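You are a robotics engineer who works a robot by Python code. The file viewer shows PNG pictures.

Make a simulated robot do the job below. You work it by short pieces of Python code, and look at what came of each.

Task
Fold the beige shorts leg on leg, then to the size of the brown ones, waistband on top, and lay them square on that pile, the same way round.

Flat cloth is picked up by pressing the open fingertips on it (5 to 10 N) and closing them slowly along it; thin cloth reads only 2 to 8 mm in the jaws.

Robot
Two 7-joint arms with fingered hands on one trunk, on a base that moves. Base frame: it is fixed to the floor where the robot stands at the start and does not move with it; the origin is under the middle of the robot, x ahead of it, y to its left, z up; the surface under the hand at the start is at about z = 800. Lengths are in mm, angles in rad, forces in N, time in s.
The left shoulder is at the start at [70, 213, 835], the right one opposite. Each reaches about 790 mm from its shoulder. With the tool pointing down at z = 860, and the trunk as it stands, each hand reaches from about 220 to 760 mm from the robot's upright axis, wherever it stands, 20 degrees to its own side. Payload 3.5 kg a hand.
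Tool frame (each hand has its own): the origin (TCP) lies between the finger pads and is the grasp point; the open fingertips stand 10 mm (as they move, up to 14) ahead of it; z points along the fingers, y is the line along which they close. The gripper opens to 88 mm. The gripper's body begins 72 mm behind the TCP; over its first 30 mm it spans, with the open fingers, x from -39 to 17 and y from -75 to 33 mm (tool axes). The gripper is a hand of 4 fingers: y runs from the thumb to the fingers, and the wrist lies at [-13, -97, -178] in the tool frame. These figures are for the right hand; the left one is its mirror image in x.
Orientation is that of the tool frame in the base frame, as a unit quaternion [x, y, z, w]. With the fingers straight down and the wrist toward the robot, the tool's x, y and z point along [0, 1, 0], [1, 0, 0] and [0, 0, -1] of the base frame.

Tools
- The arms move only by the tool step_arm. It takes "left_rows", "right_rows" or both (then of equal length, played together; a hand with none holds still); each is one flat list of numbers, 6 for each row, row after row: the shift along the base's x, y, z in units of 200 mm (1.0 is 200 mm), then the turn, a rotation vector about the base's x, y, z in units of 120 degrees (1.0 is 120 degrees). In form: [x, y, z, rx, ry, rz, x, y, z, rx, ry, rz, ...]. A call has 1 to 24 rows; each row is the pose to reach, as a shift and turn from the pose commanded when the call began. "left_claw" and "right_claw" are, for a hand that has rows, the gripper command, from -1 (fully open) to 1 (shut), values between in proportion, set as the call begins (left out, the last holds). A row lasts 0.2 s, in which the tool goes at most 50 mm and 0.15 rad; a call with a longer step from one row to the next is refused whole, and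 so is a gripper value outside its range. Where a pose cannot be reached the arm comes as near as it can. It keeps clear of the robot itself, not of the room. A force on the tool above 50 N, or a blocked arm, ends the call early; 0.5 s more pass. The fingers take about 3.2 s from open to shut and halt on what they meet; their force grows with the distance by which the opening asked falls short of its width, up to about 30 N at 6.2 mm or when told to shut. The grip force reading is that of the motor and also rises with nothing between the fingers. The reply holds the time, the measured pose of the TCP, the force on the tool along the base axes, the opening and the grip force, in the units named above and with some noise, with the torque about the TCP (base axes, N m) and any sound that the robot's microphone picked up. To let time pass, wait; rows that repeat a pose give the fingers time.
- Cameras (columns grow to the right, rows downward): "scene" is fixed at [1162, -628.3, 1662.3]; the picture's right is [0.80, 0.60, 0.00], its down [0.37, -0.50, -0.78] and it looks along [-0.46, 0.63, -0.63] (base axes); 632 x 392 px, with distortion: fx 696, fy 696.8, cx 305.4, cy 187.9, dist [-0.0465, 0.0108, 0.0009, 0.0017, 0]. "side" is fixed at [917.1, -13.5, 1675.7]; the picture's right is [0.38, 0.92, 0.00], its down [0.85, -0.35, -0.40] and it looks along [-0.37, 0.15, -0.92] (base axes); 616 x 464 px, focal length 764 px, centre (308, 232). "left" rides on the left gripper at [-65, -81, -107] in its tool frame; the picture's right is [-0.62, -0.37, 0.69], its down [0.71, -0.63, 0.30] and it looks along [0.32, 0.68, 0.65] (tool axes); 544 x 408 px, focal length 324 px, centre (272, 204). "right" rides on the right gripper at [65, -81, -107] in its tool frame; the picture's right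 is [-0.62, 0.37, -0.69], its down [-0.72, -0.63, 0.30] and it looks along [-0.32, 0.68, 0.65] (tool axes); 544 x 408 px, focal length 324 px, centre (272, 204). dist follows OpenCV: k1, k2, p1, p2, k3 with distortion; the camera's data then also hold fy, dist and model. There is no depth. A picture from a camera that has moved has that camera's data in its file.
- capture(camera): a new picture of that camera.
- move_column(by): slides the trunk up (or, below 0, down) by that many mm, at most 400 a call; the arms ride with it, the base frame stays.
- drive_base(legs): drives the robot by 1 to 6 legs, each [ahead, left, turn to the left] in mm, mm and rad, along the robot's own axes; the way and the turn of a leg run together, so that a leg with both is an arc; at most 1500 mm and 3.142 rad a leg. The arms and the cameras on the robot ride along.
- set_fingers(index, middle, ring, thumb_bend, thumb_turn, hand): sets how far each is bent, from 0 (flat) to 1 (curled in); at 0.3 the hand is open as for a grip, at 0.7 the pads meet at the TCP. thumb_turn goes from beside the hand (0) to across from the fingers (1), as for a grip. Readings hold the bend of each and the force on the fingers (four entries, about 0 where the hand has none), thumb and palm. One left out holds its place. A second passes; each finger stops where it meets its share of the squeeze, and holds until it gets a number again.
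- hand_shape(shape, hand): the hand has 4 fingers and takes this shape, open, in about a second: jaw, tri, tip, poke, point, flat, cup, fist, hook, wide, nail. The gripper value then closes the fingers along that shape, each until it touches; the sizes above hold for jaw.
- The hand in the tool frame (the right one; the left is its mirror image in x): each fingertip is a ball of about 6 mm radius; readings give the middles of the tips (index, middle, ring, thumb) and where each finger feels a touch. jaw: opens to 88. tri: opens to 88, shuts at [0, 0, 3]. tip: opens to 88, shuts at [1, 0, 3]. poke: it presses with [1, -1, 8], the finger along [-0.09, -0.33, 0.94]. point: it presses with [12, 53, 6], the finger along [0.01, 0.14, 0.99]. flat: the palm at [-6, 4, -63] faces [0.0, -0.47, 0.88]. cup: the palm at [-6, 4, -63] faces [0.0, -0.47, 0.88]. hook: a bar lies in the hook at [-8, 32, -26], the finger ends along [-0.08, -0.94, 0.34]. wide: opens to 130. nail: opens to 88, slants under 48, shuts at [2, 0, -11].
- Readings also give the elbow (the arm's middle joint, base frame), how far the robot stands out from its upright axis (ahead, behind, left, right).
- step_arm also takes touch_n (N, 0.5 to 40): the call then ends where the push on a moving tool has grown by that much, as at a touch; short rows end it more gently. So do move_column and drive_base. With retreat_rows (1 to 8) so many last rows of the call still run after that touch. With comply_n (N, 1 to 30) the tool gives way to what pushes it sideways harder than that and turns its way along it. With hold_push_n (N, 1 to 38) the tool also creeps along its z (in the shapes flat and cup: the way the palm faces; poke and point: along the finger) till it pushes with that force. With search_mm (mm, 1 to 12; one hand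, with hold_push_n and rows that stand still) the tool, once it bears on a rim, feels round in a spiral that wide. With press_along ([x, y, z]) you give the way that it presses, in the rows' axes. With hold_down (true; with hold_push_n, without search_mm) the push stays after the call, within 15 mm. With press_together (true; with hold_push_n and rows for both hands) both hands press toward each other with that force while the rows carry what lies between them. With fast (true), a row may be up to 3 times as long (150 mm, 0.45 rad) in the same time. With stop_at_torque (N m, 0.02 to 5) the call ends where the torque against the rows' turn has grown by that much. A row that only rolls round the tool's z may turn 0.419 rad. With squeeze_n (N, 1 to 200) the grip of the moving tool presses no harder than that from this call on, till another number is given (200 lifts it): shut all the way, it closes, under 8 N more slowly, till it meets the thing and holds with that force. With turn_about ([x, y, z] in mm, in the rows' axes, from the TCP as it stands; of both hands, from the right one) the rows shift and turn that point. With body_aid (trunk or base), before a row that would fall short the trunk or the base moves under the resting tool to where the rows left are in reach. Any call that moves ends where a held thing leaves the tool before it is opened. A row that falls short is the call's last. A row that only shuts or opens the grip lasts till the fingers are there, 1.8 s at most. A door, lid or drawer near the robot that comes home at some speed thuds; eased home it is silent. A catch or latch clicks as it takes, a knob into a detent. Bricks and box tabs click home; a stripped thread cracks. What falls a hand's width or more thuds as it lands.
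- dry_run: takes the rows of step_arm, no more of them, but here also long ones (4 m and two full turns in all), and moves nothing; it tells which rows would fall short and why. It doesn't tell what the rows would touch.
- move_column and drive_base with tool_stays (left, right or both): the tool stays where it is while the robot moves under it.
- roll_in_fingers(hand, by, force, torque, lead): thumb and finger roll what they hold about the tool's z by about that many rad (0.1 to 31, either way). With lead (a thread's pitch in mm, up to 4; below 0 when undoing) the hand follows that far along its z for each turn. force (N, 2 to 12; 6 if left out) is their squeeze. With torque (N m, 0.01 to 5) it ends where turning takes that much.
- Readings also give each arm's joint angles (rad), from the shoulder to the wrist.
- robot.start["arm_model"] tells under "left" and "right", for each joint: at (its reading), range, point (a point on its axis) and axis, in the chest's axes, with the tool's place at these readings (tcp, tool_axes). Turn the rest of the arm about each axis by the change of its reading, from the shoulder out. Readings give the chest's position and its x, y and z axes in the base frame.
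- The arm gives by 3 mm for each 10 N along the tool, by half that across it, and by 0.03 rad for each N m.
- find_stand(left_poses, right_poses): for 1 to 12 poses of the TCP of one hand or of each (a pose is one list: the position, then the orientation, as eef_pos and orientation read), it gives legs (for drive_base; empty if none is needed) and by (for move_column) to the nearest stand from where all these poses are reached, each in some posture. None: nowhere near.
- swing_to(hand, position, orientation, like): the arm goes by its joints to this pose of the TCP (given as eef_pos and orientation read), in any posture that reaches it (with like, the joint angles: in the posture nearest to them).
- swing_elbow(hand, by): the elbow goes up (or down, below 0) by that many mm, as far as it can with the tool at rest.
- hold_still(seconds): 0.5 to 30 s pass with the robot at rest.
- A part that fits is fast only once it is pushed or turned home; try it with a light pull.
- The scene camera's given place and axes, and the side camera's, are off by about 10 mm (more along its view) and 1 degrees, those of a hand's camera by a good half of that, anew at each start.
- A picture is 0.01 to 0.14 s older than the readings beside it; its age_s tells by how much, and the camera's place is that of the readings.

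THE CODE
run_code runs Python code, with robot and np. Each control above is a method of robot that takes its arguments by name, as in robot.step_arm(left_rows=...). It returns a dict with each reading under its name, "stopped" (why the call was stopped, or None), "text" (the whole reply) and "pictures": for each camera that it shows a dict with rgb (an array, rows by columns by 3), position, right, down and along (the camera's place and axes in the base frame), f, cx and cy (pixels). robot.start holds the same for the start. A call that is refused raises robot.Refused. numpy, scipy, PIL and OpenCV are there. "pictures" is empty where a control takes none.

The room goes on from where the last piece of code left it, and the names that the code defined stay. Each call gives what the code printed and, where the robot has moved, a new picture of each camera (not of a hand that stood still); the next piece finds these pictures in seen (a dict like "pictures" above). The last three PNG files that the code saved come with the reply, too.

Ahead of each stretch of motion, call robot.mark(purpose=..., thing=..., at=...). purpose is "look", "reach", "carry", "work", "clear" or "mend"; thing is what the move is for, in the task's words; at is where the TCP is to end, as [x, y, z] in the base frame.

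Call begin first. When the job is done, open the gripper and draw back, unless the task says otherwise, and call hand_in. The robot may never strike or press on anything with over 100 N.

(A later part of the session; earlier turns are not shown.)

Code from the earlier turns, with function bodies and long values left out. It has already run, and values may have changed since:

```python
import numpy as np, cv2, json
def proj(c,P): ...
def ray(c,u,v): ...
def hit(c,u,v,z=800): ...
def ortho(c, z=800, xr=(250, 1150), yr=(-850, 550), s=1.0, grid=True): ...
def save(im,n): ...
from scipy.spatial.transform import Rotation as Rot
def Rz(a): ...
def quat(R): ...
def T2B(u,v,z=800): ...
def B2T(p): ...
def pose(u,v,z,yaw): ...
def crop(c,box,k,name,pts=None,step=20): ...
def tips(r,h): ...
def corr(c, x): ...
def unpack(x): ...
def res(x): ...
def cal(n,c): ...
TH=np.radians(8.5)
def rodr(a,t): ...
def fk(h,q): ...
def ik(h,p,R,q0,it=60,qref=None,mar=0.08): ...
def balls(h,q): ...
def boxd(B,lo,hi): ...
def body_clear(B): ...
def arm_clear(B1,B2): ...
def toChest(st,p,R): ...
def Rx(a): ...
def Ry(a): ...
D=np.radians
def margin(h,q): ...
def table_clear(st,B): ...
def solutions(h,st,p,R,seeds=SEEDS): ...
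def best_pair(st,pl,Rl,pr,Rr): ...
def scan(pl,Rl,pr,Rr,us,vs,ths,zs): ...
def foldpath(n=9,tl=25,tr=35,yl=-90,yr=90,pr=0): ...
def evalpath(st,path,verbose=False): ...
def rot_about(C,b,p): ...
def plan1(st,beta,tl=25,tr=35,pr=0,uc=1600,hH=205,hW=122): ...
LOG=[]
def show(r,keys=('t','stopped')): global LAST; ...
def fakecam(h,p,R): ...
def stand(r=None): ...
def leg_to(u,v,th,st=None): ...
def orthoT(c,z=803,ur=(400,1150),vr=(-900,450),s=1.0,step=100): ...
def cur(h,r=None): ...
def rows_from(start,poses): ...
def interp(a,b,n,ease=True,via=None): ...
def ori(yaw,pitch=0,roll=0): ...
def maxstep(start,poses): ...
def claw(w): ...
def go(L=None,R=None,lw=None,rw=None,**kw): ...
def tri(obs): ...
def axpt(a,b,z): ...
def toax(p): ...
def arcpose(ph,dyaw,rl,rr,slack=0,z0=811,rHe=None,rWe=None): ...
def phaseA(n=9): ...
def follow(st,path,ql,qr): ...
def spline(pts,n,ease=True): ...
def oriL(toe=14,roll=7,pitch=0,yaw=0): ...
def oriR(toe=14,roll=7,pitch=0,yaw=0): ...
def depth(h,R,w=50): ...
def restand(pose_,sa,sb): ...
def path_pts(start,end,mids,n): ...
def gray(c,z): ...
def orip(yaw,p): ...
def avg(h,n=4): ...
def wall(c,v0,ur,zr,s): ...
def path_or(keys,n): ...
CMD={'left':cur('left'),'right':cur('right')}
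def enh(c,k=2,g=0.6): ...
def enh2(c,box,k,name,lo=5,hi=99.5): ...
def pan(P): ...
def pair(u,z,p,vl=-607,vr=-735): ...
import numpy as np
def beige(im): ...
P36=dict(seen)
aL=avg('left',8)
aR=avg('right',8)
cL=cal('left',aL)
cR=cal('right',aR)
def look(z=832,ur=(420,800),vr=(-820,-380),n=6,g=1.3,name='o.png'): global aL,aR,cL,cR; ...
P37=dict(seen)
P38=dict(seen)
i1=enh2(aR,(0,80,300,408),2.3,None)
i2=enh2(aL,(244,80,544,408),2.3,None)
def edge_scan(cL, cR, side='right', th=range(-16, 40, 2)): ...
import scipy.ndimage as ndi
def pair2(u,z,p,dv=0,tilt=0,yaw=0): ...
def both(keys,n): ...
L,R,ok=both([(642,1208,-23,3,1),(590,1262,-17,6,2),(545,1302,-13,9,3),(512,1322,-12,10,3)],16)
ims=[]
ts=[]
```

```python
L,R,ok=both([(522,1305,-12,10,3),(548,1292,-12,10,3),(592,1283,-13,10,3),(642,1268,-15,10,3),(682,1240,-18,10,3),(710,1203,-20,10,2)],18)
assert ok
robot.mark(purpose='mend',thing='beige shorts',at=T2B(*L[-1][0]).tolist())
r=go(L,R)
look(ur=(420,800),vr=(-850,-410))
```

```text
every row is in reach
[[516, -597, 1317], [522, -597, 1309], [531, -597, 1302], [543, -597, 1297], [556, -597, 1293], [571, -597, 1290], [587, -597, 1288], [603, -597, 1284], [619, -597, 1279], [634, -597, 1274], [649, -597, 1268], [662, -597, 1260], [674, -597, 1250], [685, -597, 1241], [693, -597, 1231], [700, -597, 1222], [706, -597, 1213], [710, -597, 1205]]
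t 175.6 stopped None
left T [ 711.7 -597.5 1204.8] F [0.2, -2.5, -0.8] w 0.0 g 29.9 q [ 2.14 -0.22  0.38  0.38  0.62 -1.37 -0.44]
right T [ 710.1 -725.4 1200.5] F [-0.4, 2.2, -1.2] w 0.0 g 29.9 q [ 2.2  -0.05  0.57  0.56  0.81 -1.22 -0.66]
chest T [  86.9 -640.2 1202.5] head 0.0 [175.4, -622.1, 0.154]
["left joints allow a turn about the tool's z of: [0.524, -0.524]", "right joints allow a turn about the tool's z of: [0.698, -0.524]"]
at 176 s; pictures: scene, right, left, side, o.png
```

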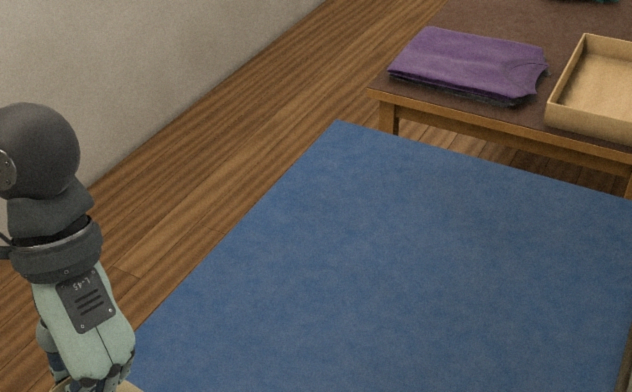

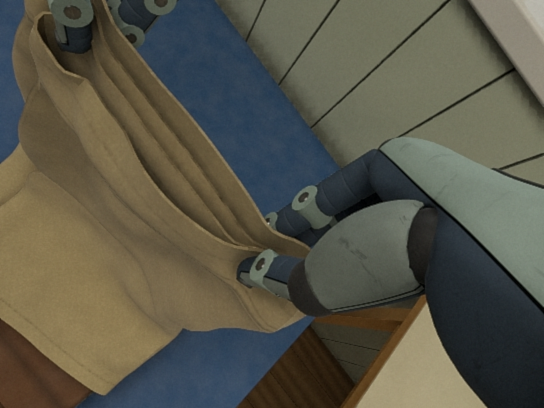

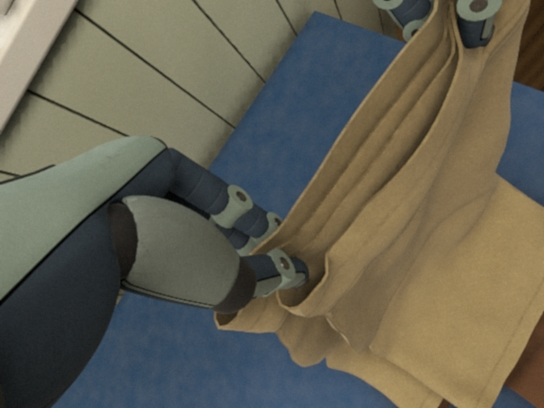

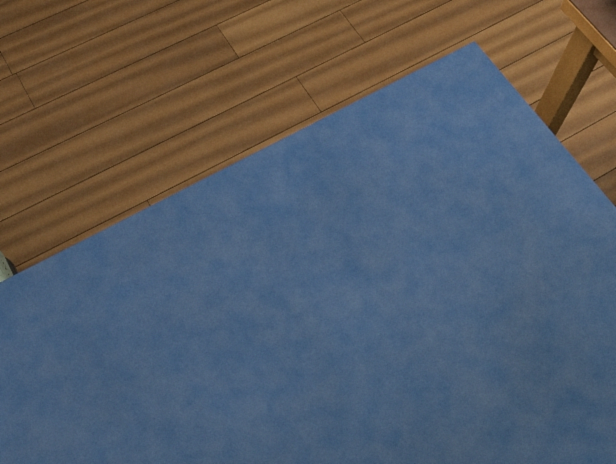

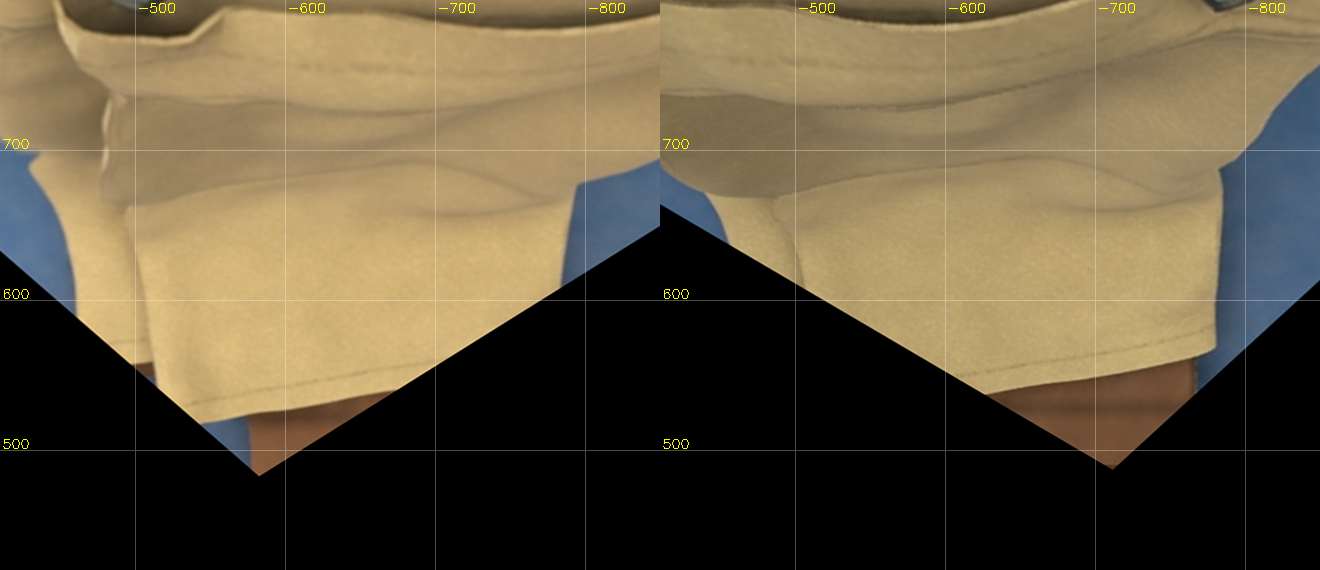

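```python
P40=dict(seen); A40=(aL,aR)
i1=enh2(aR,(0,0,140,130),4,None); i2=enh2(aL,(200,220,360,350),4,None)
save(np.hstack([i2,i1]),'r.png')
def pair3(u,v,z,p,tilt=0,yaw=0,kt=1.0,ky=1.0):
    c=np.array([u,v,z],float); Q=Rz(D(yaw))@Rx(D(tilt)); Q2=Rz(D(yaw*ky))@Rx(D(tilt*kt))
    return (c+Q@np.array([0,64,0.]),Q2@oriL(pitch=p)),(c+Q@np.array([0,-64,0.]),Q2@oriR(pitch=p))
ql0=np.array(LAST['left_joint angles']); qr0=np.array(LAST['right_joint angles'])
st=stand()
for zc,k in((1203,1.0),(1203,0.6),(1270,1.0),(1270,0.6)):
    print('chest',zc,'k',k)
    keys=[(660,-620,1260,-14,-6,-6),(590,-550,1320,-8,-14,-14),(515,-474,1365,-4,-22,-22),(600,-509,1320,-2,-22,-22),(700,-549,1255,2,-22,-22),(761,-574,1175,5,-22,-22),(790,-625,1130,5,-11,-11),(800,-671,1095,5,0,0)]
    follow((st[0],st[1],st[2],zc),[pair3(*q,k,k) for q in keys],ql0,qr0)
print([ (j['range']) for j in robot.start['arm_model']['right']['joints']] if 'joints' in robot.start['arm_model']['right'] else robot.start['arm_model']['right'])
```

```text
chest 1203 k 1.0
0 0 [ 97.  70. 444. 458.  12.] [ 2.25  0.05  1.08  0.53  1.38 -0.9  -1.21] [ 2.44 -0.15  0.7   0.74  1.11 -1.06 -0.67]
0 25 [156.  16. 455. 487.  42.] [ 2.37  0.54  1.37  1.06  1.39 -0.77 -1.17] [ 2.82 -0.32  0.45  0.96  0.62 -1.31 -0.03]
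0 95 [183.  29. 463. 481. 126.] [ 2.58  0.78  1.2   1.19  1.39 -1.05 -1.29] [ 2.74 -0.32  0.34  0.46 -0.59 -1.89  1.21]
0 88 [169.  54. 445. 455. 107.] [ 2.28  0.62  1.38  0.95  1.33 -0.91 -1.36] [ 2.44 -0.32  0.11  0.25 -0.78 -1.83  1.28]
0 80 [132.  78. 423. 429.  87.] [ 2.04  0.24  1.19  0.33  1.13 -1.11 -1.49] [ 2.17 -0.32 -0.24  0.11 -0.61 -1.6   1.02]
0 74 [137.  94. 390. 409.  75.] [ 1.82  0.17  1.05  0.24  0.52 -1.13 -1.08] [ 1.98 -0.32 -0.48  0.11 -0.58 -1.36  1.  ]
0 0 [121. 100. 373. 402.  13.] [ 1.8   0.03  1.38  0.22  0.91 -0.58 -1.4 ] [ 1.91 -0.31 -1.24  0.11 -1.14 -0.4   1.52]
1 13 [108. 124. 361. 363.  20.] [ 1.76 -0.1   1.82  0.2   1.03  0.13 -1.56] [ 1.79 -0.13 -1.44  0.11 -1.07  0.1   1.43]
chest 1203 k 0.6
0 0 [ 95.  76. 445. 458.  13.] [ 2.27  0.04  1.06  0.56  1.38 -0.87 -1.16] [ 2.43 -0.09  0.78  0.77  1.12 -1.   -0.7 ]
0 0 [152.  28. 459. 478.  13.] [ 2.43  0.51  1.33  1.13  1.39 -0.68 -1.06] [ 2.7  -0.31  0.76  0.79  1.22 -1.13 -0.56]
0 55 [179.   7. 469. 492.  68.] [ 2.66  0.78  1.21  1.32  1.39 -0.85 -1.13] [ 2.89 -0.32  0.42  0.9  -0.1  -1.48  0.68]
0 56 [173.  12. 451. 490.  80.] [ 2.36  0.67  1.38  1.16  1.29 -0.67 -1.16] [ 2.87 -0.32  0.37  0.96  0.2  -1.27  0.34]
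0 48 [152.  42. 428. 464.  62.] [ 2.06  0.43  1.52  0.76  1.19 -0.52 -1.35] [ 2.54 -0.32  0.39  0.81  0.61 -1.02 -0.08]
0 29 [137.  61. 404. 440.  37.] [ 1.86  0.22  1.52  0.39  1.04 -0.54 -1.51] [ 2.28 -0.32  0.48  0.7   0.78 -0.74 -0.3 ]
0 0 [126.  90. 378. 405.  13.] [ 1.8   0.08  1.6   0.36  1.01 -0.24 -1.47] [ 2.19 -0.09  0.6   0.9   0.59 -0.46 -0.39]
0 0 [115. 119. 361. 361.  12.] [ 1.76 -0.03  1.7   0.38  1.03  0.08 -1.41] [ 2.09  0.1   0.54  0.95  0.3  -0.42 -0.45]
chest 1270 k 1.0
0 0 [135.  92. 491. 514.  12.] [ 2.07  0.3   1.51  0.92  1.39 -0.41 -1.08] [ 2.34  0.04  1.    1.03  1.17 -0.66 -0.6 ]
0 0 [182.  34. 495. 536.  12.] [ 2.12  0.7   1.65  1.33  1.39 -0.51 -1.08] [ 2.64 -0.28  0.92  1.    1.29 -0.87 -0.41]
0 79 [196.   7. 502. 552. 122.] [ 2.29  0.98  1.55  1.45  1.39 -0.8  -1.2 ] [ 2.89 -0.32  0.42  1.05  0.1  -1.46  0.62]
0 96 [196.  17. 486. 547. 137.] [ 2.01  0.78  1.71  1.19  1.33 -0.64 -1.33] [ 2.82 -0.32  0.4   1.03  0.53 -1.25  0.21]
0 106 [159.  52. 469. 515. 127.] [ 1.84  0.41  1.72  0.55  1.28 -0.61 -1.67] [ 2.42 -0.32  0.34  0.79  0.85 -1.   -0.12]
0 112 [142.  75. 392. 473. 118.] [ 1.7   0.19  1.22  0.27  0.65 -0.99 -1.31] [ 2.12 -0.32  0.28  0.63  0.88 -0.8  -0.2 ]
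0 0 [131.  91. 373. 402.  12.] [ 1.64  0.09  1.8   0.25  0.97 -0.23 -1.71] [ 2.09 -0.16  0.56  0.91  0.65 -0.35 -0.33]
0 0 [130. 125. 361. 361.  12.] [ 1.51  0.06  2.07  0.57  0.95  0.44 -1.63] [ 2.    0.08  0.46  0.99  0.18 -0.3  -0.38]
chest 1270 k 0.6
0 0 [131.  99. 493. 513.  13.] [ 2.09  0.28  1.47  0.94  1.39 -0.4  -1.02] [ 2.33  0.09  1.05  1.05  1.16 -0.63 -0.63]
0 0 [178.  62. 501. 537.  13.] [ 2.2   0.68  1.58  1.39  1.39 -0.43 -0.96] [ 2.6  -0.1   1.1   1.15  1.26 -0.7  -0.38]
0 44 [192.  -5. 509. 553.  68.] [ 2.41  0.98  1.49  1.59  1.39 -0.63 -1.03] [ 2.89 -0.32  0.89  0.99  1.15 -1.15 -0.21]
0 26 [197.  21. 492. 541.  42.] [ 2.09  0.81  1.66  1.38  1.31 -0.44 -1.13] [ 2.72 -0.32  0.82  1.02  1.05 -0.92 -0.21]
0 10 [176.  46. 467. 517.  22.] [ 1.82  0.55  1.81  0.97  1.21 -0.25 -1.39] [ 2.43 -0.32  0.72  0.9   0.97 -0.67 -0.3 ]
0 0 [155.  65. 404. 457.  15.] [ 1.65  0.32  1.89  0.54  1.07 -0.21 -1.68] [ 2.2  -0.31  0.64  0.84  0.86 -0.47 -0.31]
0 0 [142.  95. 378. 405.  13.] [ 1.59  0.19  1.92  0.54  0.98  0.07 -1.62] [ 2.13 -0.09  0.5   1.02  0.46 -0.33 -0.27]
0 0 [130. 123. 361. 361.  12.] [ 1.55  0.07  1.92  0.57  0.95  0.33 -1.52] [ 2.01  0.06  0.39  0.99  0.12 -0.31 -0.33]
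{'at': [2.60892, -0.02688, -0.01745, 0.23544, 0.1501, -1.73172, -0.13282], 'range': [[-1.15192, 2.96706], [-0.40143, 2.56563], [-2.56563, 2.56563], [0.03491, 2.51327], [-1.46608, 1.46608], [-2.00713, 2.00713], [-3.00197, 3.00197]], 'point': [[67.7, -145.6, 0.3], [67.7, -213.0, 0.3], [112.4, -210.7, 76.7], [241.7, -205.7, 240.2], [374.4, -200.2, 420.0], [423.9, -209.4, 471.9], [457.0, -209.5, 428.0]], 'axis': [[0.0, -1.0, -0.0002], [0.8628, 0.0001, -0.5055], [0.5053, 0.0267, 0.8625], [0.0014, 0.9995, -0.0317], [0.7213, -0.023, -0.6923], [-0.105, -0.9915, -0.0764], [0.6023, -0.0023, -0.7983]], 'slides': [False, False, False, False, False, False, False], 'tcp': [520.9, -197.3, 294.1], 'tool_axes': [[-0.0008, 1.0, -0.0034], [1.0, 0.0008, 0.0006], [0.0006, -0.0034, -1.0]]}
at 176 s; pictures: r.png
```

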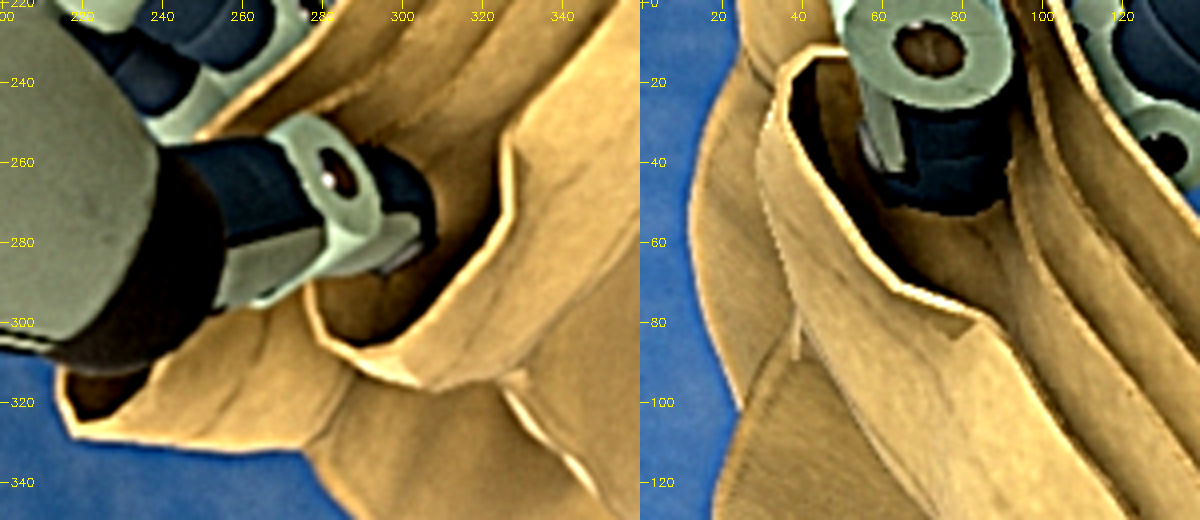

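```python
for r_ in LOG:
    try:
        s_=stand(r_)
        def d_(h):
            R_=Rz(-TH)@Rot.from_quat(r_[h+'_orientation']).as_matrix()
            return B2T(r_[h+'_eef_pos']).round().astype(int).tolist(),R_[:,2].round(2).tolist(),round(r_[h+'_width'])
        print(r_['t'],[round(s_[0]),round(s_[1]),round(np.degrees(s_[2])),round(s_[3])],d_('left'),d_('right'))
    except Exception as e: print(e)
```

```text
1.5 [0, 0, -8, 883] ([522, 210, 997], [-0.0, 0.0, -1.0], 88) ([492, -273, 1125], [-0.01, -0.0, -1.0], 88)
5.1 [1, -1, -8, 1153] ([522, 210, 1266], [-0.0, 0.0, -1.0], 88) ([492, -274, 1395], [-0.01, -0.0, -1.0], 88)
10.1 [358, -449, 48, 1153] ([469, 101, 1267], [-0.0, -0.0, -1.0], 88) ([856, -189, 1395], [-0.0, -0.0, -1.0], 88)
15.3 [359, -449, 48, 1152] ([565, -291, 1040], [-0.0, -0.0, -1.0], 51) ([984, -217, 931], [0.14, -0.0, -0.99], 50)
17.4 [359, -449, 48, 1153] ([560, -332, 826], [0.0, -0.0, -1.0], 51) ([984, -220, 829], [0.14, -0.0, -0.99], 50)
19.2 [358, -450, 48, 1153] ([560, -333, 810], [0.0, 0.0, -1.0], 50) ([984, -219, 811], [0.14, 0.01, -0.99], 50)
22.8 [358, -450, 48, 1153] ([560, -332, 810], [0.0, -0.0, -1.0], 0) ([984, -219, 812], [0.14, 0.01, -0.99], 0)
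25.8 [359, -449, 48, 1153] ([564, -229, 1002], [-0.01, -0.0, -1.0], 0) ([983, -166, 911], [0.14, -0.0, -0.99], 0)
28.7 [299, -47, 28, 1153] ([567, 90, 1003], [-0.01, 0.0, -1.0], 0) ([982, 3, 912], [0.13, -0.05, -0.99], 0)
31.1 [299, -45, 28, 1153] ([566, -10, 1035], [-0.0, -0.0, -1.0], 0) ([984, -44, 932], [0.14, 0.0, -0.99], 0)
35.9 [299, -44, 28, 1153] ([571, 137, 882], [0.0, -0.34, -0.94], 0) ([987, 32, 858], [0.18, -0.34, -0.92], 0)
37.9 [299, -44, 28, 1153] ([574, 188, 824], [0.0, -0.26, -0.97], 0) ([989, 58, 823], [0.18, -0.26, -0.95], 0)
39.2 [299, -43, 28, 1153] ([574, 188, 823], [0.0, -0.26, -0.97], 37) ([990, 59, 823], [0.18, -0.26, -0.95], 36)
41.9 [299, -44, 28, 1153] ([591, 245, 822], [-0.0, 0.1, -0.99], 37) ([978, 120, 822], [0.14, 0.1, -0.98], 36)
45.7 [298, -43, 28, 1153] ([563, 314, 893], [0.01, 0.02, -1.0], 37) ([748, 249, 822], [0.14, 0.1, -0.99], 81)
49.3 [299, -43, 28, 1153] ([847, 326, 885], [0.04, -0.12, -0.99], 52) ([909, 209, 885], [-0.07, 0.1, -0.99], 53)
51.2 [315, 29, 0, 1153] ([973, 96, 886], [-0.02, -0.12, -0.99], 52) ([972, -35, 885], [-0.02, 0.12, -0.99], 53)
53.0 [315, 29, 0, 1153] ([978, 90, 823], [-0.02, -0.12, -0.99], 52) ([978, -38, 824], [-0.02, 0.12, -0.99], 53)
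54.6 [314, 29, 0, 1153] ([979, 90, 815], [-0.01, -0.12, -0.99], 52) ([978, -38, 812], [-0.02, 0.12, -0.99], 53)
58.3 [313, 29, 0, 1153] ([978, 90, 815], [-0.01, -0.12, -0.99], 0) ([979, -36, 814], [-0.02, 0.12, -0.99], 0)
59.9 [315, 29, 0, 1153] ([965, 90, 874], [-0.02, -0.12, -0.99], 0) ([964, -38, 873], [-0.02, 0.12, -0.99], 0)
61.5 [314, 29, 0, 1153] ([978, 90, 819], [-0.02, -0.12, -0.99], 0) ([979, -38, 818], [-0.02, 0.12, -0.99], 0)
62.9 [315, 29, 0, 1153] ([979, 90, 817], [-0.02, -0.12, -0.99], 54) ([979, -38, 818], [-0.02, 0.12, -0.99], 0)
64.9 [315, 29, 0, 1153] ([985, 84, 842], [-0.02, -0.12, -0.99], 59) ([979, -38, 818], [-0.02, 0.12, -0.99], 0)
67.0 [313, 29, 0, 1153] ([984, 73, 812], [-0.03, -0.12, -0.99], 60) ([979, -38, 818], [-0.02, 0.12, -0.99], 0)
70.9 [312, 29, 0, 1153] ([983, 71, 812], [-0.04, -0.12, -0.99], 0) ([979, -38, 819], [-0.02, 0.12, -0.99], 0)
72.8 [315, 29, 0, 1152] ([950, 72, 905], [-0.02, -0.12, -0.99], 0) ([947, -38, 912], [-0.02, 0.12, -0.99], 0)
74.5 [315, 29, 0, 1153] ([876, 75, 972], [0.0, -0.12, -0.99], 0) ([874, -35, 972], [-0.0, 0.13, -0.99], 0)
76.3 [183, 33, 0, 1153] ([745, 81, 973], [0.01, -0.13, -0.99], 0) ([744, -29, 974], [-0.0, 0.13, -0.99], 0)
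78.4 [185, 33, 0, 1153] ([639, 82, 876], [0.14, -0.12, -0.98], 0) ([636, -27, 877], [0.13, 0.12, -0.98], 0)
79.9 [185, 33, 0, 1153] ([587, 82, 832], [0.14, -0.12, -0.98], 0) ([586, -27, 832], [0.14, 0.12, -0.98], 0)
81.3 [185, 33, 0, 1153] ([584, 82, 830], [0.09, -0.12, -0.99], 40) ([585, -25, 830], [0.09, 0.12, -0.99], 40)
83.5 [184, 33, 0, 1153] ([498, 87, 832], [-0.22, -0.12, -0.97], 78) ([498, -26, 832], [-0.22, 0.12, -0.97], 77)
85.3 [184, 33, 0, 1153] ([453, 90, 842], [-0.45, -0.12, -0.89], 78) ([453, -26, 841], [-0.45, 0.12, -0.88], 77)
86.5 [185, 33, 0, 1203] ([454, 91, 891], [-0.45, -0.12, -0.89], 78) ([453, -25, 890], [-0.45, 0.12, -0.88], 77)
89.2 [186, 33, 0, 1202] ([749, 170, 862], [-0.11, 0.01, -0.99], 43) ([740, -28, 863], [-0.1, 0.0, -0.99], 44)
91.3 [183, 33, 0, 1202] ([753, 167, 812], [-0.11, 0.01, -0.99], 45) ([742, -27, 812], [-0.1, 0.01, -0.99], 44)
94.2 [183, 33, 0, 1202] ([752, 166, 814], [-0.11, 0.01, -0.99], 0) ([743, -27, 813], [-0.1, 0.01, -0.99], 0)
98.6 [183, 33, 0, 1203] ([529, 171, 1110], [-0.34, 0.0, -0.94], 0) ([529, -20, 1111], [-0.34, 0.0, -0.94], 0)
107.2 [184, -685, 0, 1203] ([529, -547, 1109], [-0.34, 0.0, -0.94], 0) ([529, -739, 1110], [-0.35, -0.0, -0.94], 0)
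111.7 [185, -686, 0, 1202] ([590, -530, 1008], [-0.41, 0.0, -0.91], 0) ([590, -720, 1008], [-0.41, 0.0, -0.91], 0)
114.5 [185, -686, 0, 1203] ([541, -527, 1029], [-0.44, 0.0, -0.9], 0) ([541, -716, 1028], [-0.44, -0.0, -0.9], 0)
117.4 [187, -686, 0, 1202] ([655, -528, 912], [-0.61, 0.0, -0.79], 0) ([654, -716, 911], [-0.61, -0.0, -0.79], 0)
120.3 [187, -686, 0, 1202] ([728, -527, 858], [-0.64, 0.0, -0.77], 0) ([728, -717, 858], [-0.64, -0.0, -0.77], 0)
121.8 [187, -686, 0, 1202] ([728, -527, 858], [-0.64, 0.0, -0.77], 43) ([728, -716, 858], [-0.64, -0.0, -0.77], 42)
125.2 [186, -686, 0, 1202] ([640, -501, 1040], [-0.58, -0.0, -0.82], 43) ([640, -742, 1040], [-0.57, 0.0, -0.82], 42)
129.3 [184, -686, 0, 1203] ([556, -387, 837], [0.33, -0.42, -0.85], 43) ([619, -848, 836], [0.15, 0.48, -0.87], 42)
133.6 [185, -687, 0, 1203] ([619, -653, 915], [0.24, -0.12, -0.96], 49) ([621, -783, 914], [0.24, 0.12, -0.96], 50)
135.4 [84, -640, 0, 1203] ([518, -607, 915], [0.24, -0.12, -0.96], 49) ([519, -736, 914], [0.24, 0.12, -0.96], 50)
136.9 [81, -640, 0, 1203] ([521, -607, 848], [0.29, -0.13, -0.95], 48) ([522, -735, 848], [0.29, 0.12, -0.95], 48)
138.8 [83, -641, 0, 1203] ([540, -608, 845], [0.29, -0.12, -0.95], 14) ([540, -735, 845], [0.29, 0.12, -0.95], 5)
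142.8 [85, -640, 0, 1203] ([675, -607, 1009], [-0.21, -0.12, -0.97], 0) ([675, -735, 1010], [-0.21, 0.12, -0.97], 0)
146.0 [83, -640, 0, 1202] ([624, -607, 1238], [-0.18, -0.12, -0.98], 0) ([624, -735, 1239], [-0.17, 0.12, -0.98], 0)
149.3 [82, -641, 0, 1202] ([519, -608, 1324], [-0.14, -0.12, -0.98], 0) ([519, -735, 1325], [-0.14, 0.12, -0.98], 0)
160.2 [84, -640, 0, 1203] ([690, -607, 1149], [-0.23, -0.12, -0.97], 0) ([689, -735, 1149], [-0.23, 0.12, -0.97], 0)
162.2 [86, -640, 0, 1203] ([684, -608, 1149], [-0.48, -0.12, -0.87], 0) ([683, -735, 1150], [-0.48, 0.12, -0.87], 0)
166.2 [82, -640, 0, 1202] ([511, -598, 1324], [-0.21, -0.07, -0.98], 0) ([511, -725, 1319], [-0.21, 0.17, -0.96], 0)
175.6 [85, -640, 0, 1202] ([712, -597, 1205], [-0.34, -0.09, -0.93], 0) ([710, -725, 1200], [-0.34, 0.15, -0.93], 0)
at 176 s; pictures: none, as the robot has not moved
```

```python
robot.mark(purpose='mend',thing='beige shorts',at=T2B(741,-572,1205).tolist())
r=robot.drive_base(legs=[[30,25,0]]); show(r)
CMD={'left':cur('left'),'right':cur('right')}
look(ur=(420,800),vr=(-850,-410))
```

```text
t 177.8 stopped None
left T [ 743.9 -570.5 1203.6] F [-0.2, -1.9, -1.7] w 0.0 g 30.6 q [ 2.14 -0.21  0.38  0.39  0.62 -1.37 -0.44]
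right T [ 742.5 -698.7 1198.9] F [-0.3, 2.1, -0.7] w 0.0 g 29.7 q [ 2.2  -0.05  0.57  0.56  0.81 -1.22 -0.67]
chest T [ 119.4 -613.6 1202.5] head 0.0 [204.6, -589.5, 0.148]
at 179 s; pictures: scene, right, left, side, o.png
```

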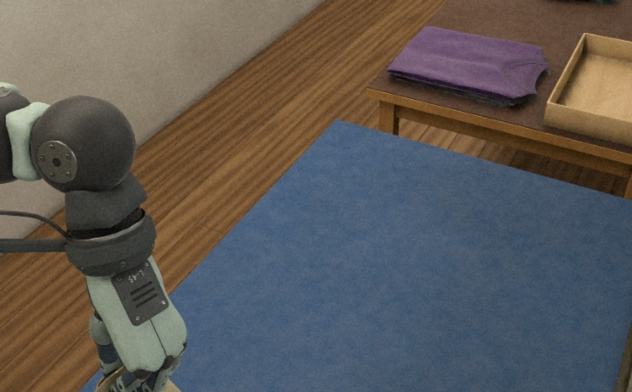

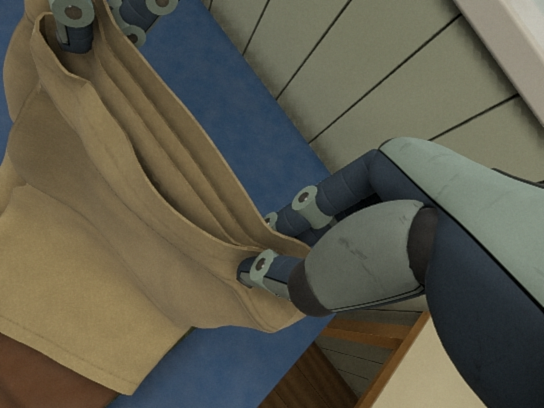

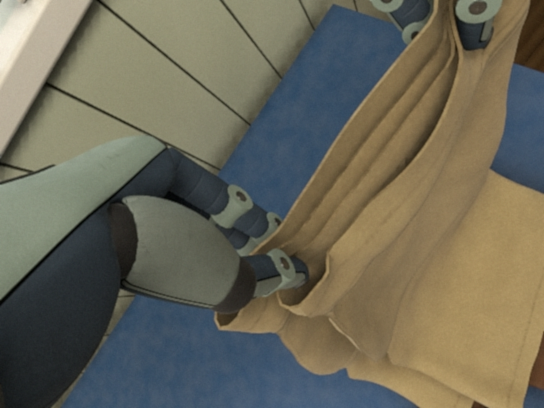

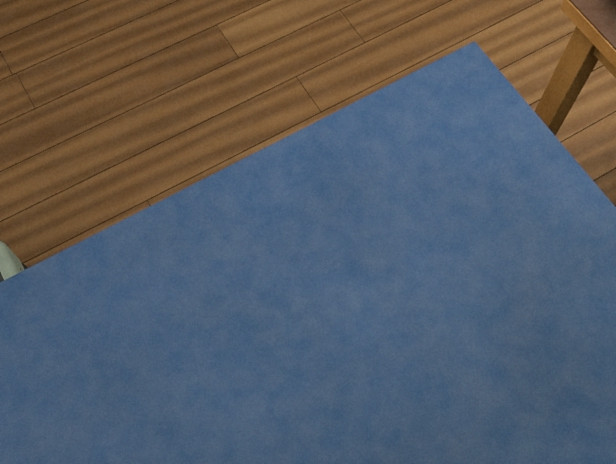

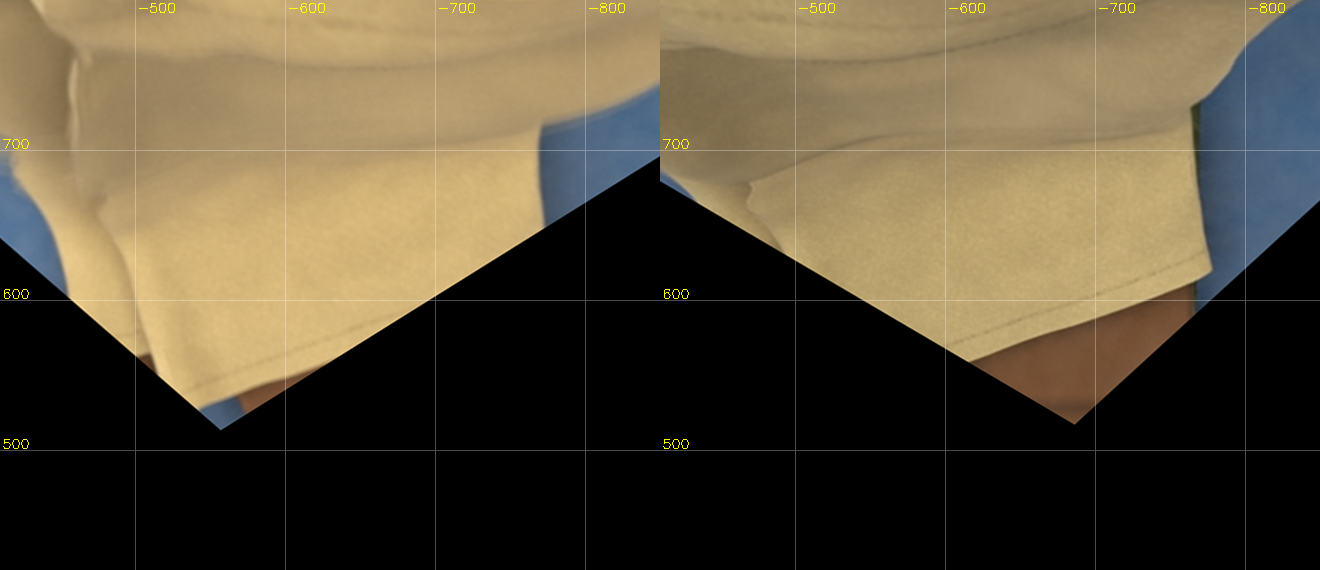

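```python
P41=dict(seen)
L,R,ok=both([(670,1240,-17,30,2.5),(600,1280,-14,24,3),(545,1308,-12,20,3),(500,1322,-12,18,3)],18)
assert ok
robot.mark(purpose='mend',thing='beige shorts',at=T2B(*L[-1][0]).tolist())
r=go(L,R)
```

```text
every row is in reach
[[735, -571, 1208], [725, -572, 1213], [713, -573, 1219], [700, -574, 1226], [686, -576, 1234], [671, -577, 1242], [656, -578, 1251], [640, -580, 1260], [624, -581, 1270], [608, -582, 1279], [592, -584, 1288], [576, -585, 1296], [561, -586, 1304], [547, -587, 1311], [533, -588, 1316], [521, -588, 1320], [510, -589, 1323], [500, -589, 1325]]
t 184.0 stopped None
left T [ 494.7 -591.2 1325.2] F [0.5, -5.1, -1.9] w 0.0 g 30.4 q [ 2.89  0.26  1.18  1.6   1.16 -0.89 -0.28]
right T [ 495.6 -718.4 1318.5] F [-0.6, 4.6, -0.7] w 0.0 g 30.3 q [ 2.83  0.58  1.25  1.75  1.28 -0.79 -0.4 ]
chest T [ 114.3 -615.3 1202.8] head -0.0 [204.5, -589.7, 0.148]
["left joints allow a turn about the tool's z of: [1.571, -0.524]", "right joints allow a turn about the tool's z of: [0.524, -1.571]"]
at 184 s; pictures: scene, right, left, side
```

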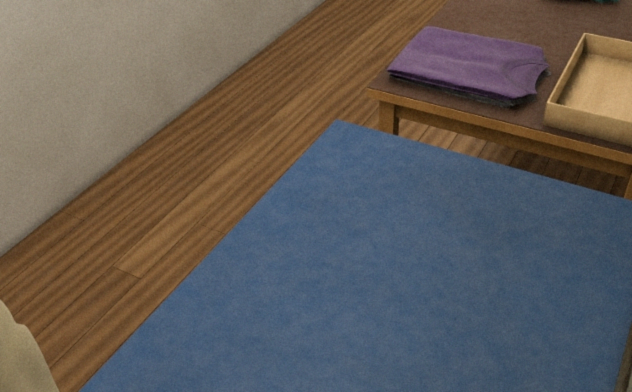

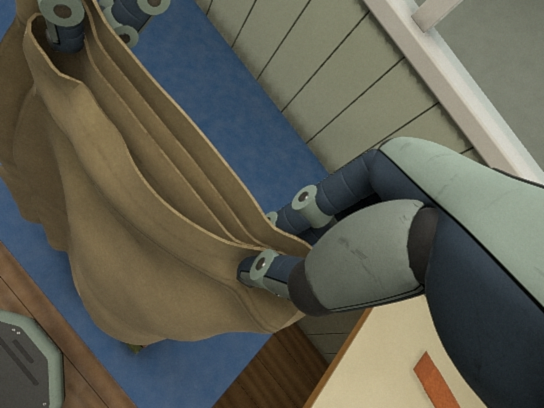

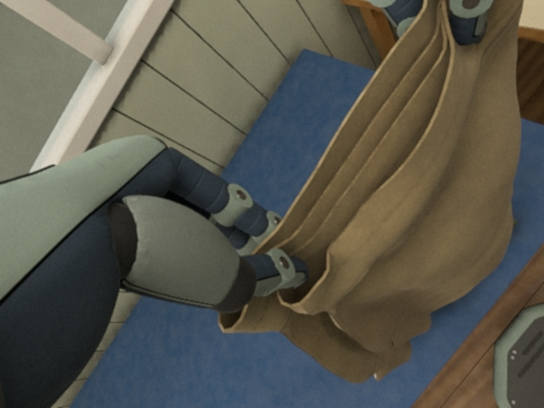

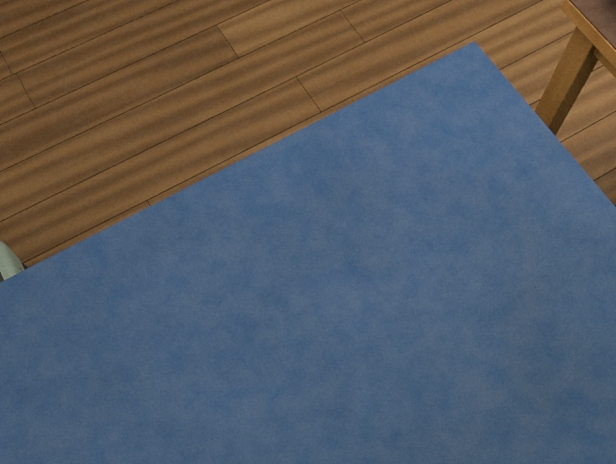

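```python
L,R,ok=both([(510,1305,-12,18,3),(536,1292,-12,18,3),(580,1283,-13,18,3),(628,1266,-15,18,3),(664,1234,-18,17,3),(692,1198,-20,16,2),(730,1155,-22,14,1)],20)
assert ok
robot.mark(purpose='mend',thing='beige shorts',at=T2B(*L[-1][0]).tolist())
r=go(L,R)
look(ur=(420,800),vr=(-850,-410))
```

```text
every row is in reach
[[501, -590, 1317], [509, -589, 1309], [519, -589, 1303], [532, -589, 1297], [546, -589, 1293], [562, -589, 1290], [579, -589, 1287], [596, -589, 1282], [614, -589, 1276], [630, -589, 1268], [645, -589, 1257], [658, -590, 1244], [670, -590, 1231], [680, -591, 1217], [689, -591, 1204], [699, -591, 1192], [708, -592, 1181], [716, -592, 1172], [723, -593, 1163], [730, -593, 1156]]
t 192.3 stopped None
left T [ 732.5 -593.3 1157.3] F [0.3, -1.7, -1.0] w 0.0 g 30.0 q [ 2.15 -0.17  0.58  0.6   0.75 -1.14 -0.51]
right T [ 731.9 -721.3 1154.4] F [-0.4, 1.6, -0.9] w 0.0 g 30.0 q [ 2.18  0.06  0.72  0.74  0.92 -1.02 -0.77]
chest T [ 117.2 -615.  1203.2] head 0.0 [204.5, -589.7, 0.148]
["left joints allow a turn about the tool's z of: [0.698, -0.349]", "right joints allow a turn about the tool's z of: [0.524, -0.698]"]
at 193 s; pictures: scene, right, left, side, o.png
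```

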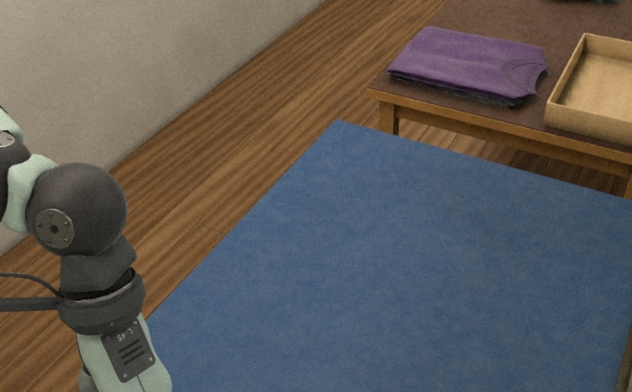

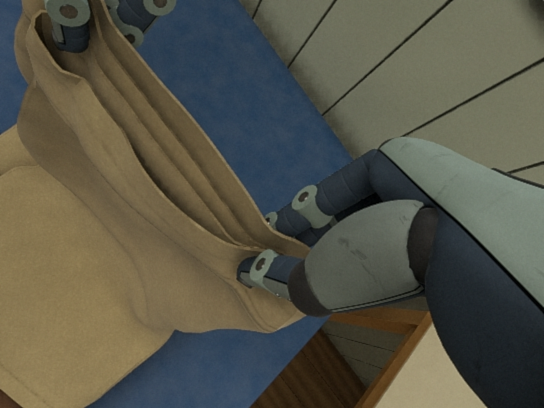

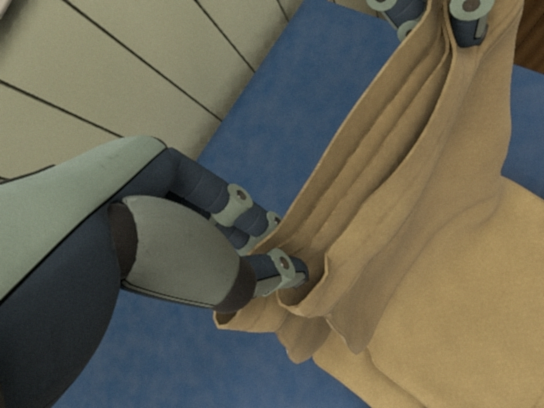

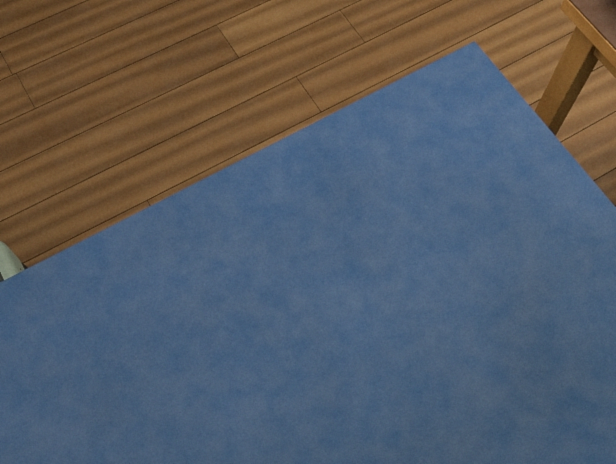

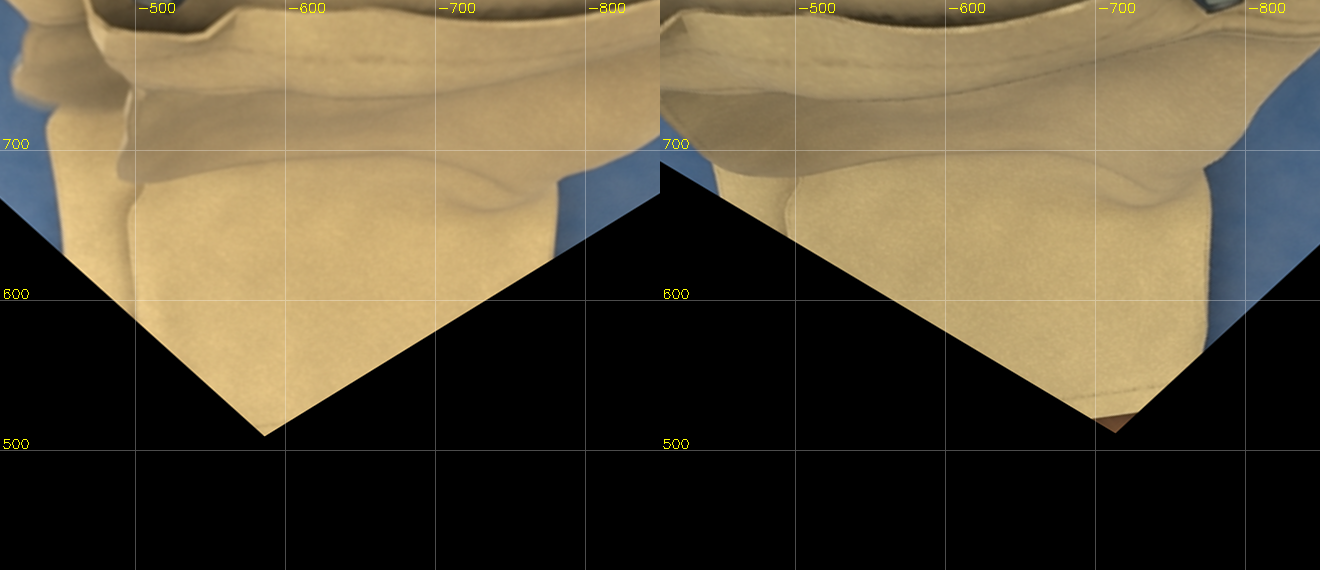

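```python
P42=dict(seen)
ql0=np.array(LAST['left_joint angles']); qr0=np.array(LAST['right_joint angles'])
keys=[(732,1155,-22,14,1),(790,1085,-16,13,0),(860,1000,-10,12,0),(930,915,-5,12,0),(980,855,-2,12,0),(995,824,0,12,0)]
for st in((310,-610,0,1203),(310,-610,0,1130),(310,-600,D(-5),1130),(290,-620,0,1110)):
    print(st); follow(st,[pair2(*k) for k in keys],ql0,qr0)
```

```text
(310, -610, 0, 1203)
0 0 [132. 172. 412. 406.  12.] [ 2.37  0.36  1.3   1.8   1.13 -0.5  -0.16] [ 2.44  0.65  1.18  1.93  1.12 -0.52 -0.33]
0 0 [138. 172. 368. 368.  12.] [ 2.18  0.35  1.23  1.75  1.04 -0.22 -0.26] [ 2.26  0.62  1.11  1.87  1.01 -0.25 -0.42]
0 0 [145. 174. 280. 280.  12.] [ 1.94  0.3   1.16  1.55  0.9   0.01 -0.45] [ 2.01  0.56  1.05  1.68  0.82 -0.03 -0.6 ]
0 0 [142. 168. 191. 191.  12.] [ 1.69  0.19  1.09  1.19  0.69  0.07 -0.68] [ 1.75  0.43  1.    1.33  0.59  0.03 -0.78]
0 0 [123. 152. 128. 129.  12.] [ 1.49  0.01  1.03  0.72  0.54 -0.05 -0.85] [ 1.55  0.27  0.96  0.93  0.44 -0.07 -0.89]
0 0 [104. 141.  96.  96.  12.] [ 1.35 -0.12  0.96  0.38  0.45 -0.17 -0.89] [ 1.44  0.19  0.95  0.73  0.36 -0.11 -0.93]
(310, -610, 0, 1130)
0 0 [122. 160. 350. 345.  12.] [ 2.53  0.3   1.26  1.61  1.18 -0.72 -0.27] [ 2.6   0.57  1.15  1.75  1.19 -0.73 -0.43]
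0 0 [128. 162. 336. 334.  12.] [ 2.34  0.32  1.24  1.64  1.08 -0.42 -0.3 ] [ 2.41  0.57  1.12  1.76  1.07 -0.45 -0.45]
0 0 [133. 164. 280. 280.  12.] [ 2.1   0.28  1.17  1.52  0.95 -0.16 -0.42] [ 2.17  0.54  1.06  1.65  0.9  -0.19 -0.56]
0 0 [138. 164. 191. 191.  12.] [ 1.86  0.19  1.09  1.24  0.78 -0.03 -0.61] [ 1.92  0.44  0.99  1.39  0.69 -0.07 -0.72]
0 0 [130. 157. 128. 129.  12.] [ 1.67  0.07  1.03  0.89  0.63 -0.07 -0.76] [ 1.73  0.32  0.95  1.07  0.53 -0.1  -0.82]
0 0 [125. 153.  96.  96.  12.] [ 1.58  0.01  1.    0.74  0.55 -0.08 -0.8 ] [ 1.64  0.27  0.94  0.95  0.45 -0.09 -0.85]
(310, -600, np.float64(-0.08726646259971647), 1130)
0 0 [132. 148. 350. 346.  12.] [ 2.56  0.37  1.24  1.68  1.2  -0.7  -0.22] [ 2.55  0.48  1.17  1.67  1.16 -0.75 -0.48]
0 0 [138. 150. 337. 334.  12.] [ 2.37  0.4   1.21  1.72  1.1  -0.4  -0.24] [ 2.37  0.48  1.15  1.67  1.05 -0.47 -0.51]
0 0 [144. 152. 280. 280.  12.] [ 2.13  0.38  1.14  1.61  0.97 -0.12 -0.37] [ 2.13  0.43  1.09  1.55  0.88 -0.23 -0.61]
0 0 [149. 152. 191. 191.  12.] [ 1.89  0.31  1.08  1.35  0.79  0.02 -0.56] [ 1.89  0.32  1.02  1.27  0.68 -0.13 -0.76]
0 0 [144. 142. 128. 129.  12.] [ 1.71  0.2   1.02  1.04  0.63  0.01 -0.7 ] [ 1.69  0.18  0.97  0.91  0.53 -0.18 -0.87]
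0 0 [140. 137.  96.  96.  12.] [ 1.62  0.16  0.99  0.92  0.55  0.01 -0.74] [ 1.59  0.12  0.95  0.76  0.46 -0.19 -0.9 ]
(290, -620, 0, 1110)
0 0 [116. 146. 333. 330.  12.] [ 2.56  0.25  1.18  1.47  1.19 -0.8  -0.39] [ 2.61  0.46  1.1   1.59  1.19 -0.8  -0.5 ]
0 0 [124. 150. 318. 317.  12.] [ 2.36  0.3   1.19  1.51  1.09 -0.5  -0.39] [ 2.42  0.48  1.1   1.61  1.08 -0.52 -0.5 ]
0 0 [130. 154. 280. 280.  12.] [ 2.12  0.26  1.15  1.4   0.96 -0.24 -0.5 ] [ 2.18  0.46  1.06  1.51  0.91 -0.27 -0.6 ]
0 0 [134. 155. 191. 191.  12.] [ 1.88  0.17  1.08  1.12  0.79 -0.12 -0.67] [ 1.93  0.36  1.    1.25  0.71 -0.15 -0.73]
0 0 [126. 147. 128. 129.  12.] [ 1.68  0.02  1.01  0.73  0.64 -0.19 -0.8 ] [ 1.73  0.23  0.96  0.91  0.56 -0.2  -0.83]
0 0 [119. 143.  96.  96.  12.] [ 1.57 -0.05  0.97  0.55  0.56 -0.22 -0.84] [ 1.63  0.18  0.94  0.77  0.49 -0.2  -0.86]
at 193 s; pictures: none, as the robot has not moved
```

```python
follow((312,-603,D(-4),1203),[pair2(*k) for k in keys],ql0,qr0)
leg=leg_to(312,-603,D(-4)); print(leg)
robot.mark(purpose='mend',thing='beige shorts',at=T2B(732,-593,1157).tolist())
r=robot.drive_base(legs=[leg],tool_stays='both'); show(r)
CMD={'left':cur('left'),'right':cur('right')}
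```

```text
0 0 [141. 163. 412. 407.  12.] [ 2.4   0.43  1.28  1.87  1.14 -0.49 -0.11] [ 2.41  0.59  1.21  1.88  1.1  -0.53 -0.37]
0 0 [147. 163. 368. 368.  12.] [ 2.2   0.43  1.21  1.83  1.05 -0.2  -0.2 ] [ 2.23  0.55  1.14  1.81  0.99 -0.27 -0.46]
0 0 [154. 165. 280. 280.  12.] [ 1.96  0.38  1.14  1.63  0.91  0.05 -0.4 ] [ 1.98  0.47  1.07  1.61  0.81 -0.06 -0.63]
0 0 [153. 159. 191. 191.  12.] [ 1.71  0.29  1.08  1.29  0.7   0.13 -0.64] [ 1.73  0.34  1.02  1.25  0.59 -0.02 -0.81]
0 0 [138. 140. 128. 129.  12.] [ 1.52  0.14  1.03  0.89  0.54  0.04 -0.79] [ 1.52  0.16  0.97  0.8   0.45 -0.13 -0.92]
0 0 [126. 124.  96.  96.  12.] [ 1.42  0.06  1.    0.68  0.45 -0.01 -0.85] [ 1.39  0.05  0.94  0.54  0.37 -0.21 -0.96]
[196.31507117157534, 18.832619111763556, -0.06990510887494507]
t 197.8 stopped None
left T [ 730.9 -592.  1157.1] F [0.7, -4.6, -0.8] w 0.0 g 30.3 q [ 2.47  0.42  1.2   1.89  1.06 -0.52 -0.08]
right T [ 730.3 -719.5 1154.7] F [-0.5, 4.3, -0.9] w 0.0 g 29.7 q [ 2.43  0.59  1.2   1.9   1.1  -0.53 -0.36]
chest T [ 312.  -603.  1202.4] head -4.0 [392.0, -549.5, 0.082]
at 198 s; pictures: scene, side
```

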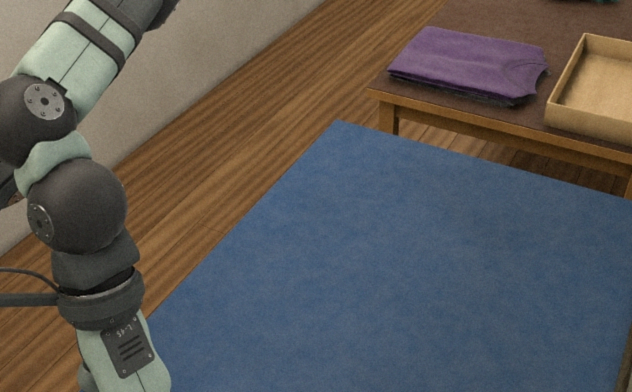

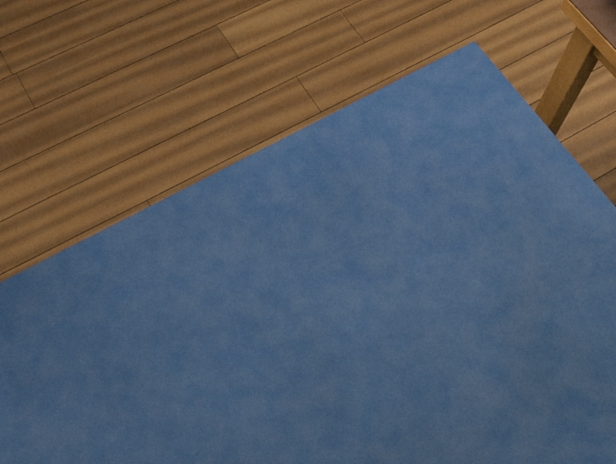

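```python
L,R,ok=both([(792,1090,-32,13,0.5),(853,1022,-40,12,0)],9)
assert ok
robot.mark(purpose='mend',thing='beige shorts',at=T2B(*L[-1][0]).tolist())
r=go(L,R)
look(ur=(450,870),vr=(-850,-410))
```

```text
every row is in reach
[[741, -592, 1147], [753, -593, 1133], [768, -593, 1117], [784, -594, 1099], [801, -594, 1081], [817, -595, 1063], [831, -595, 1047], [844, -595, 1033], [853, -595, 1022]]
t 201.4 stopped None
left T [ 853.4 -595.3 1022.3] F [-0.2, -0.9, -1.1] w 0.0 g 30.2 q [ 2.02  0.09  0.84  1.07  0.89 -0.86 -0.46]
right T [ 853.2 -722.3 1021.6] F [-0.3, 0.5, -0.3] w 0.0 g 30.1 q [ 1.99  0.09  0.79  0.95  0.96 -0.96 -0.74]
chest T [ 313.5 -602.8 1202.2] head -4.0 [391.9, -549.5, 0.082]
["left joints allow a turn about the tool's z of: [1.047, -0.698]", "right joints allow a turn about the tool's z of: [0.524, -0.698]"]
at 202 s; pictures: scene, right, left, side, o.png
```

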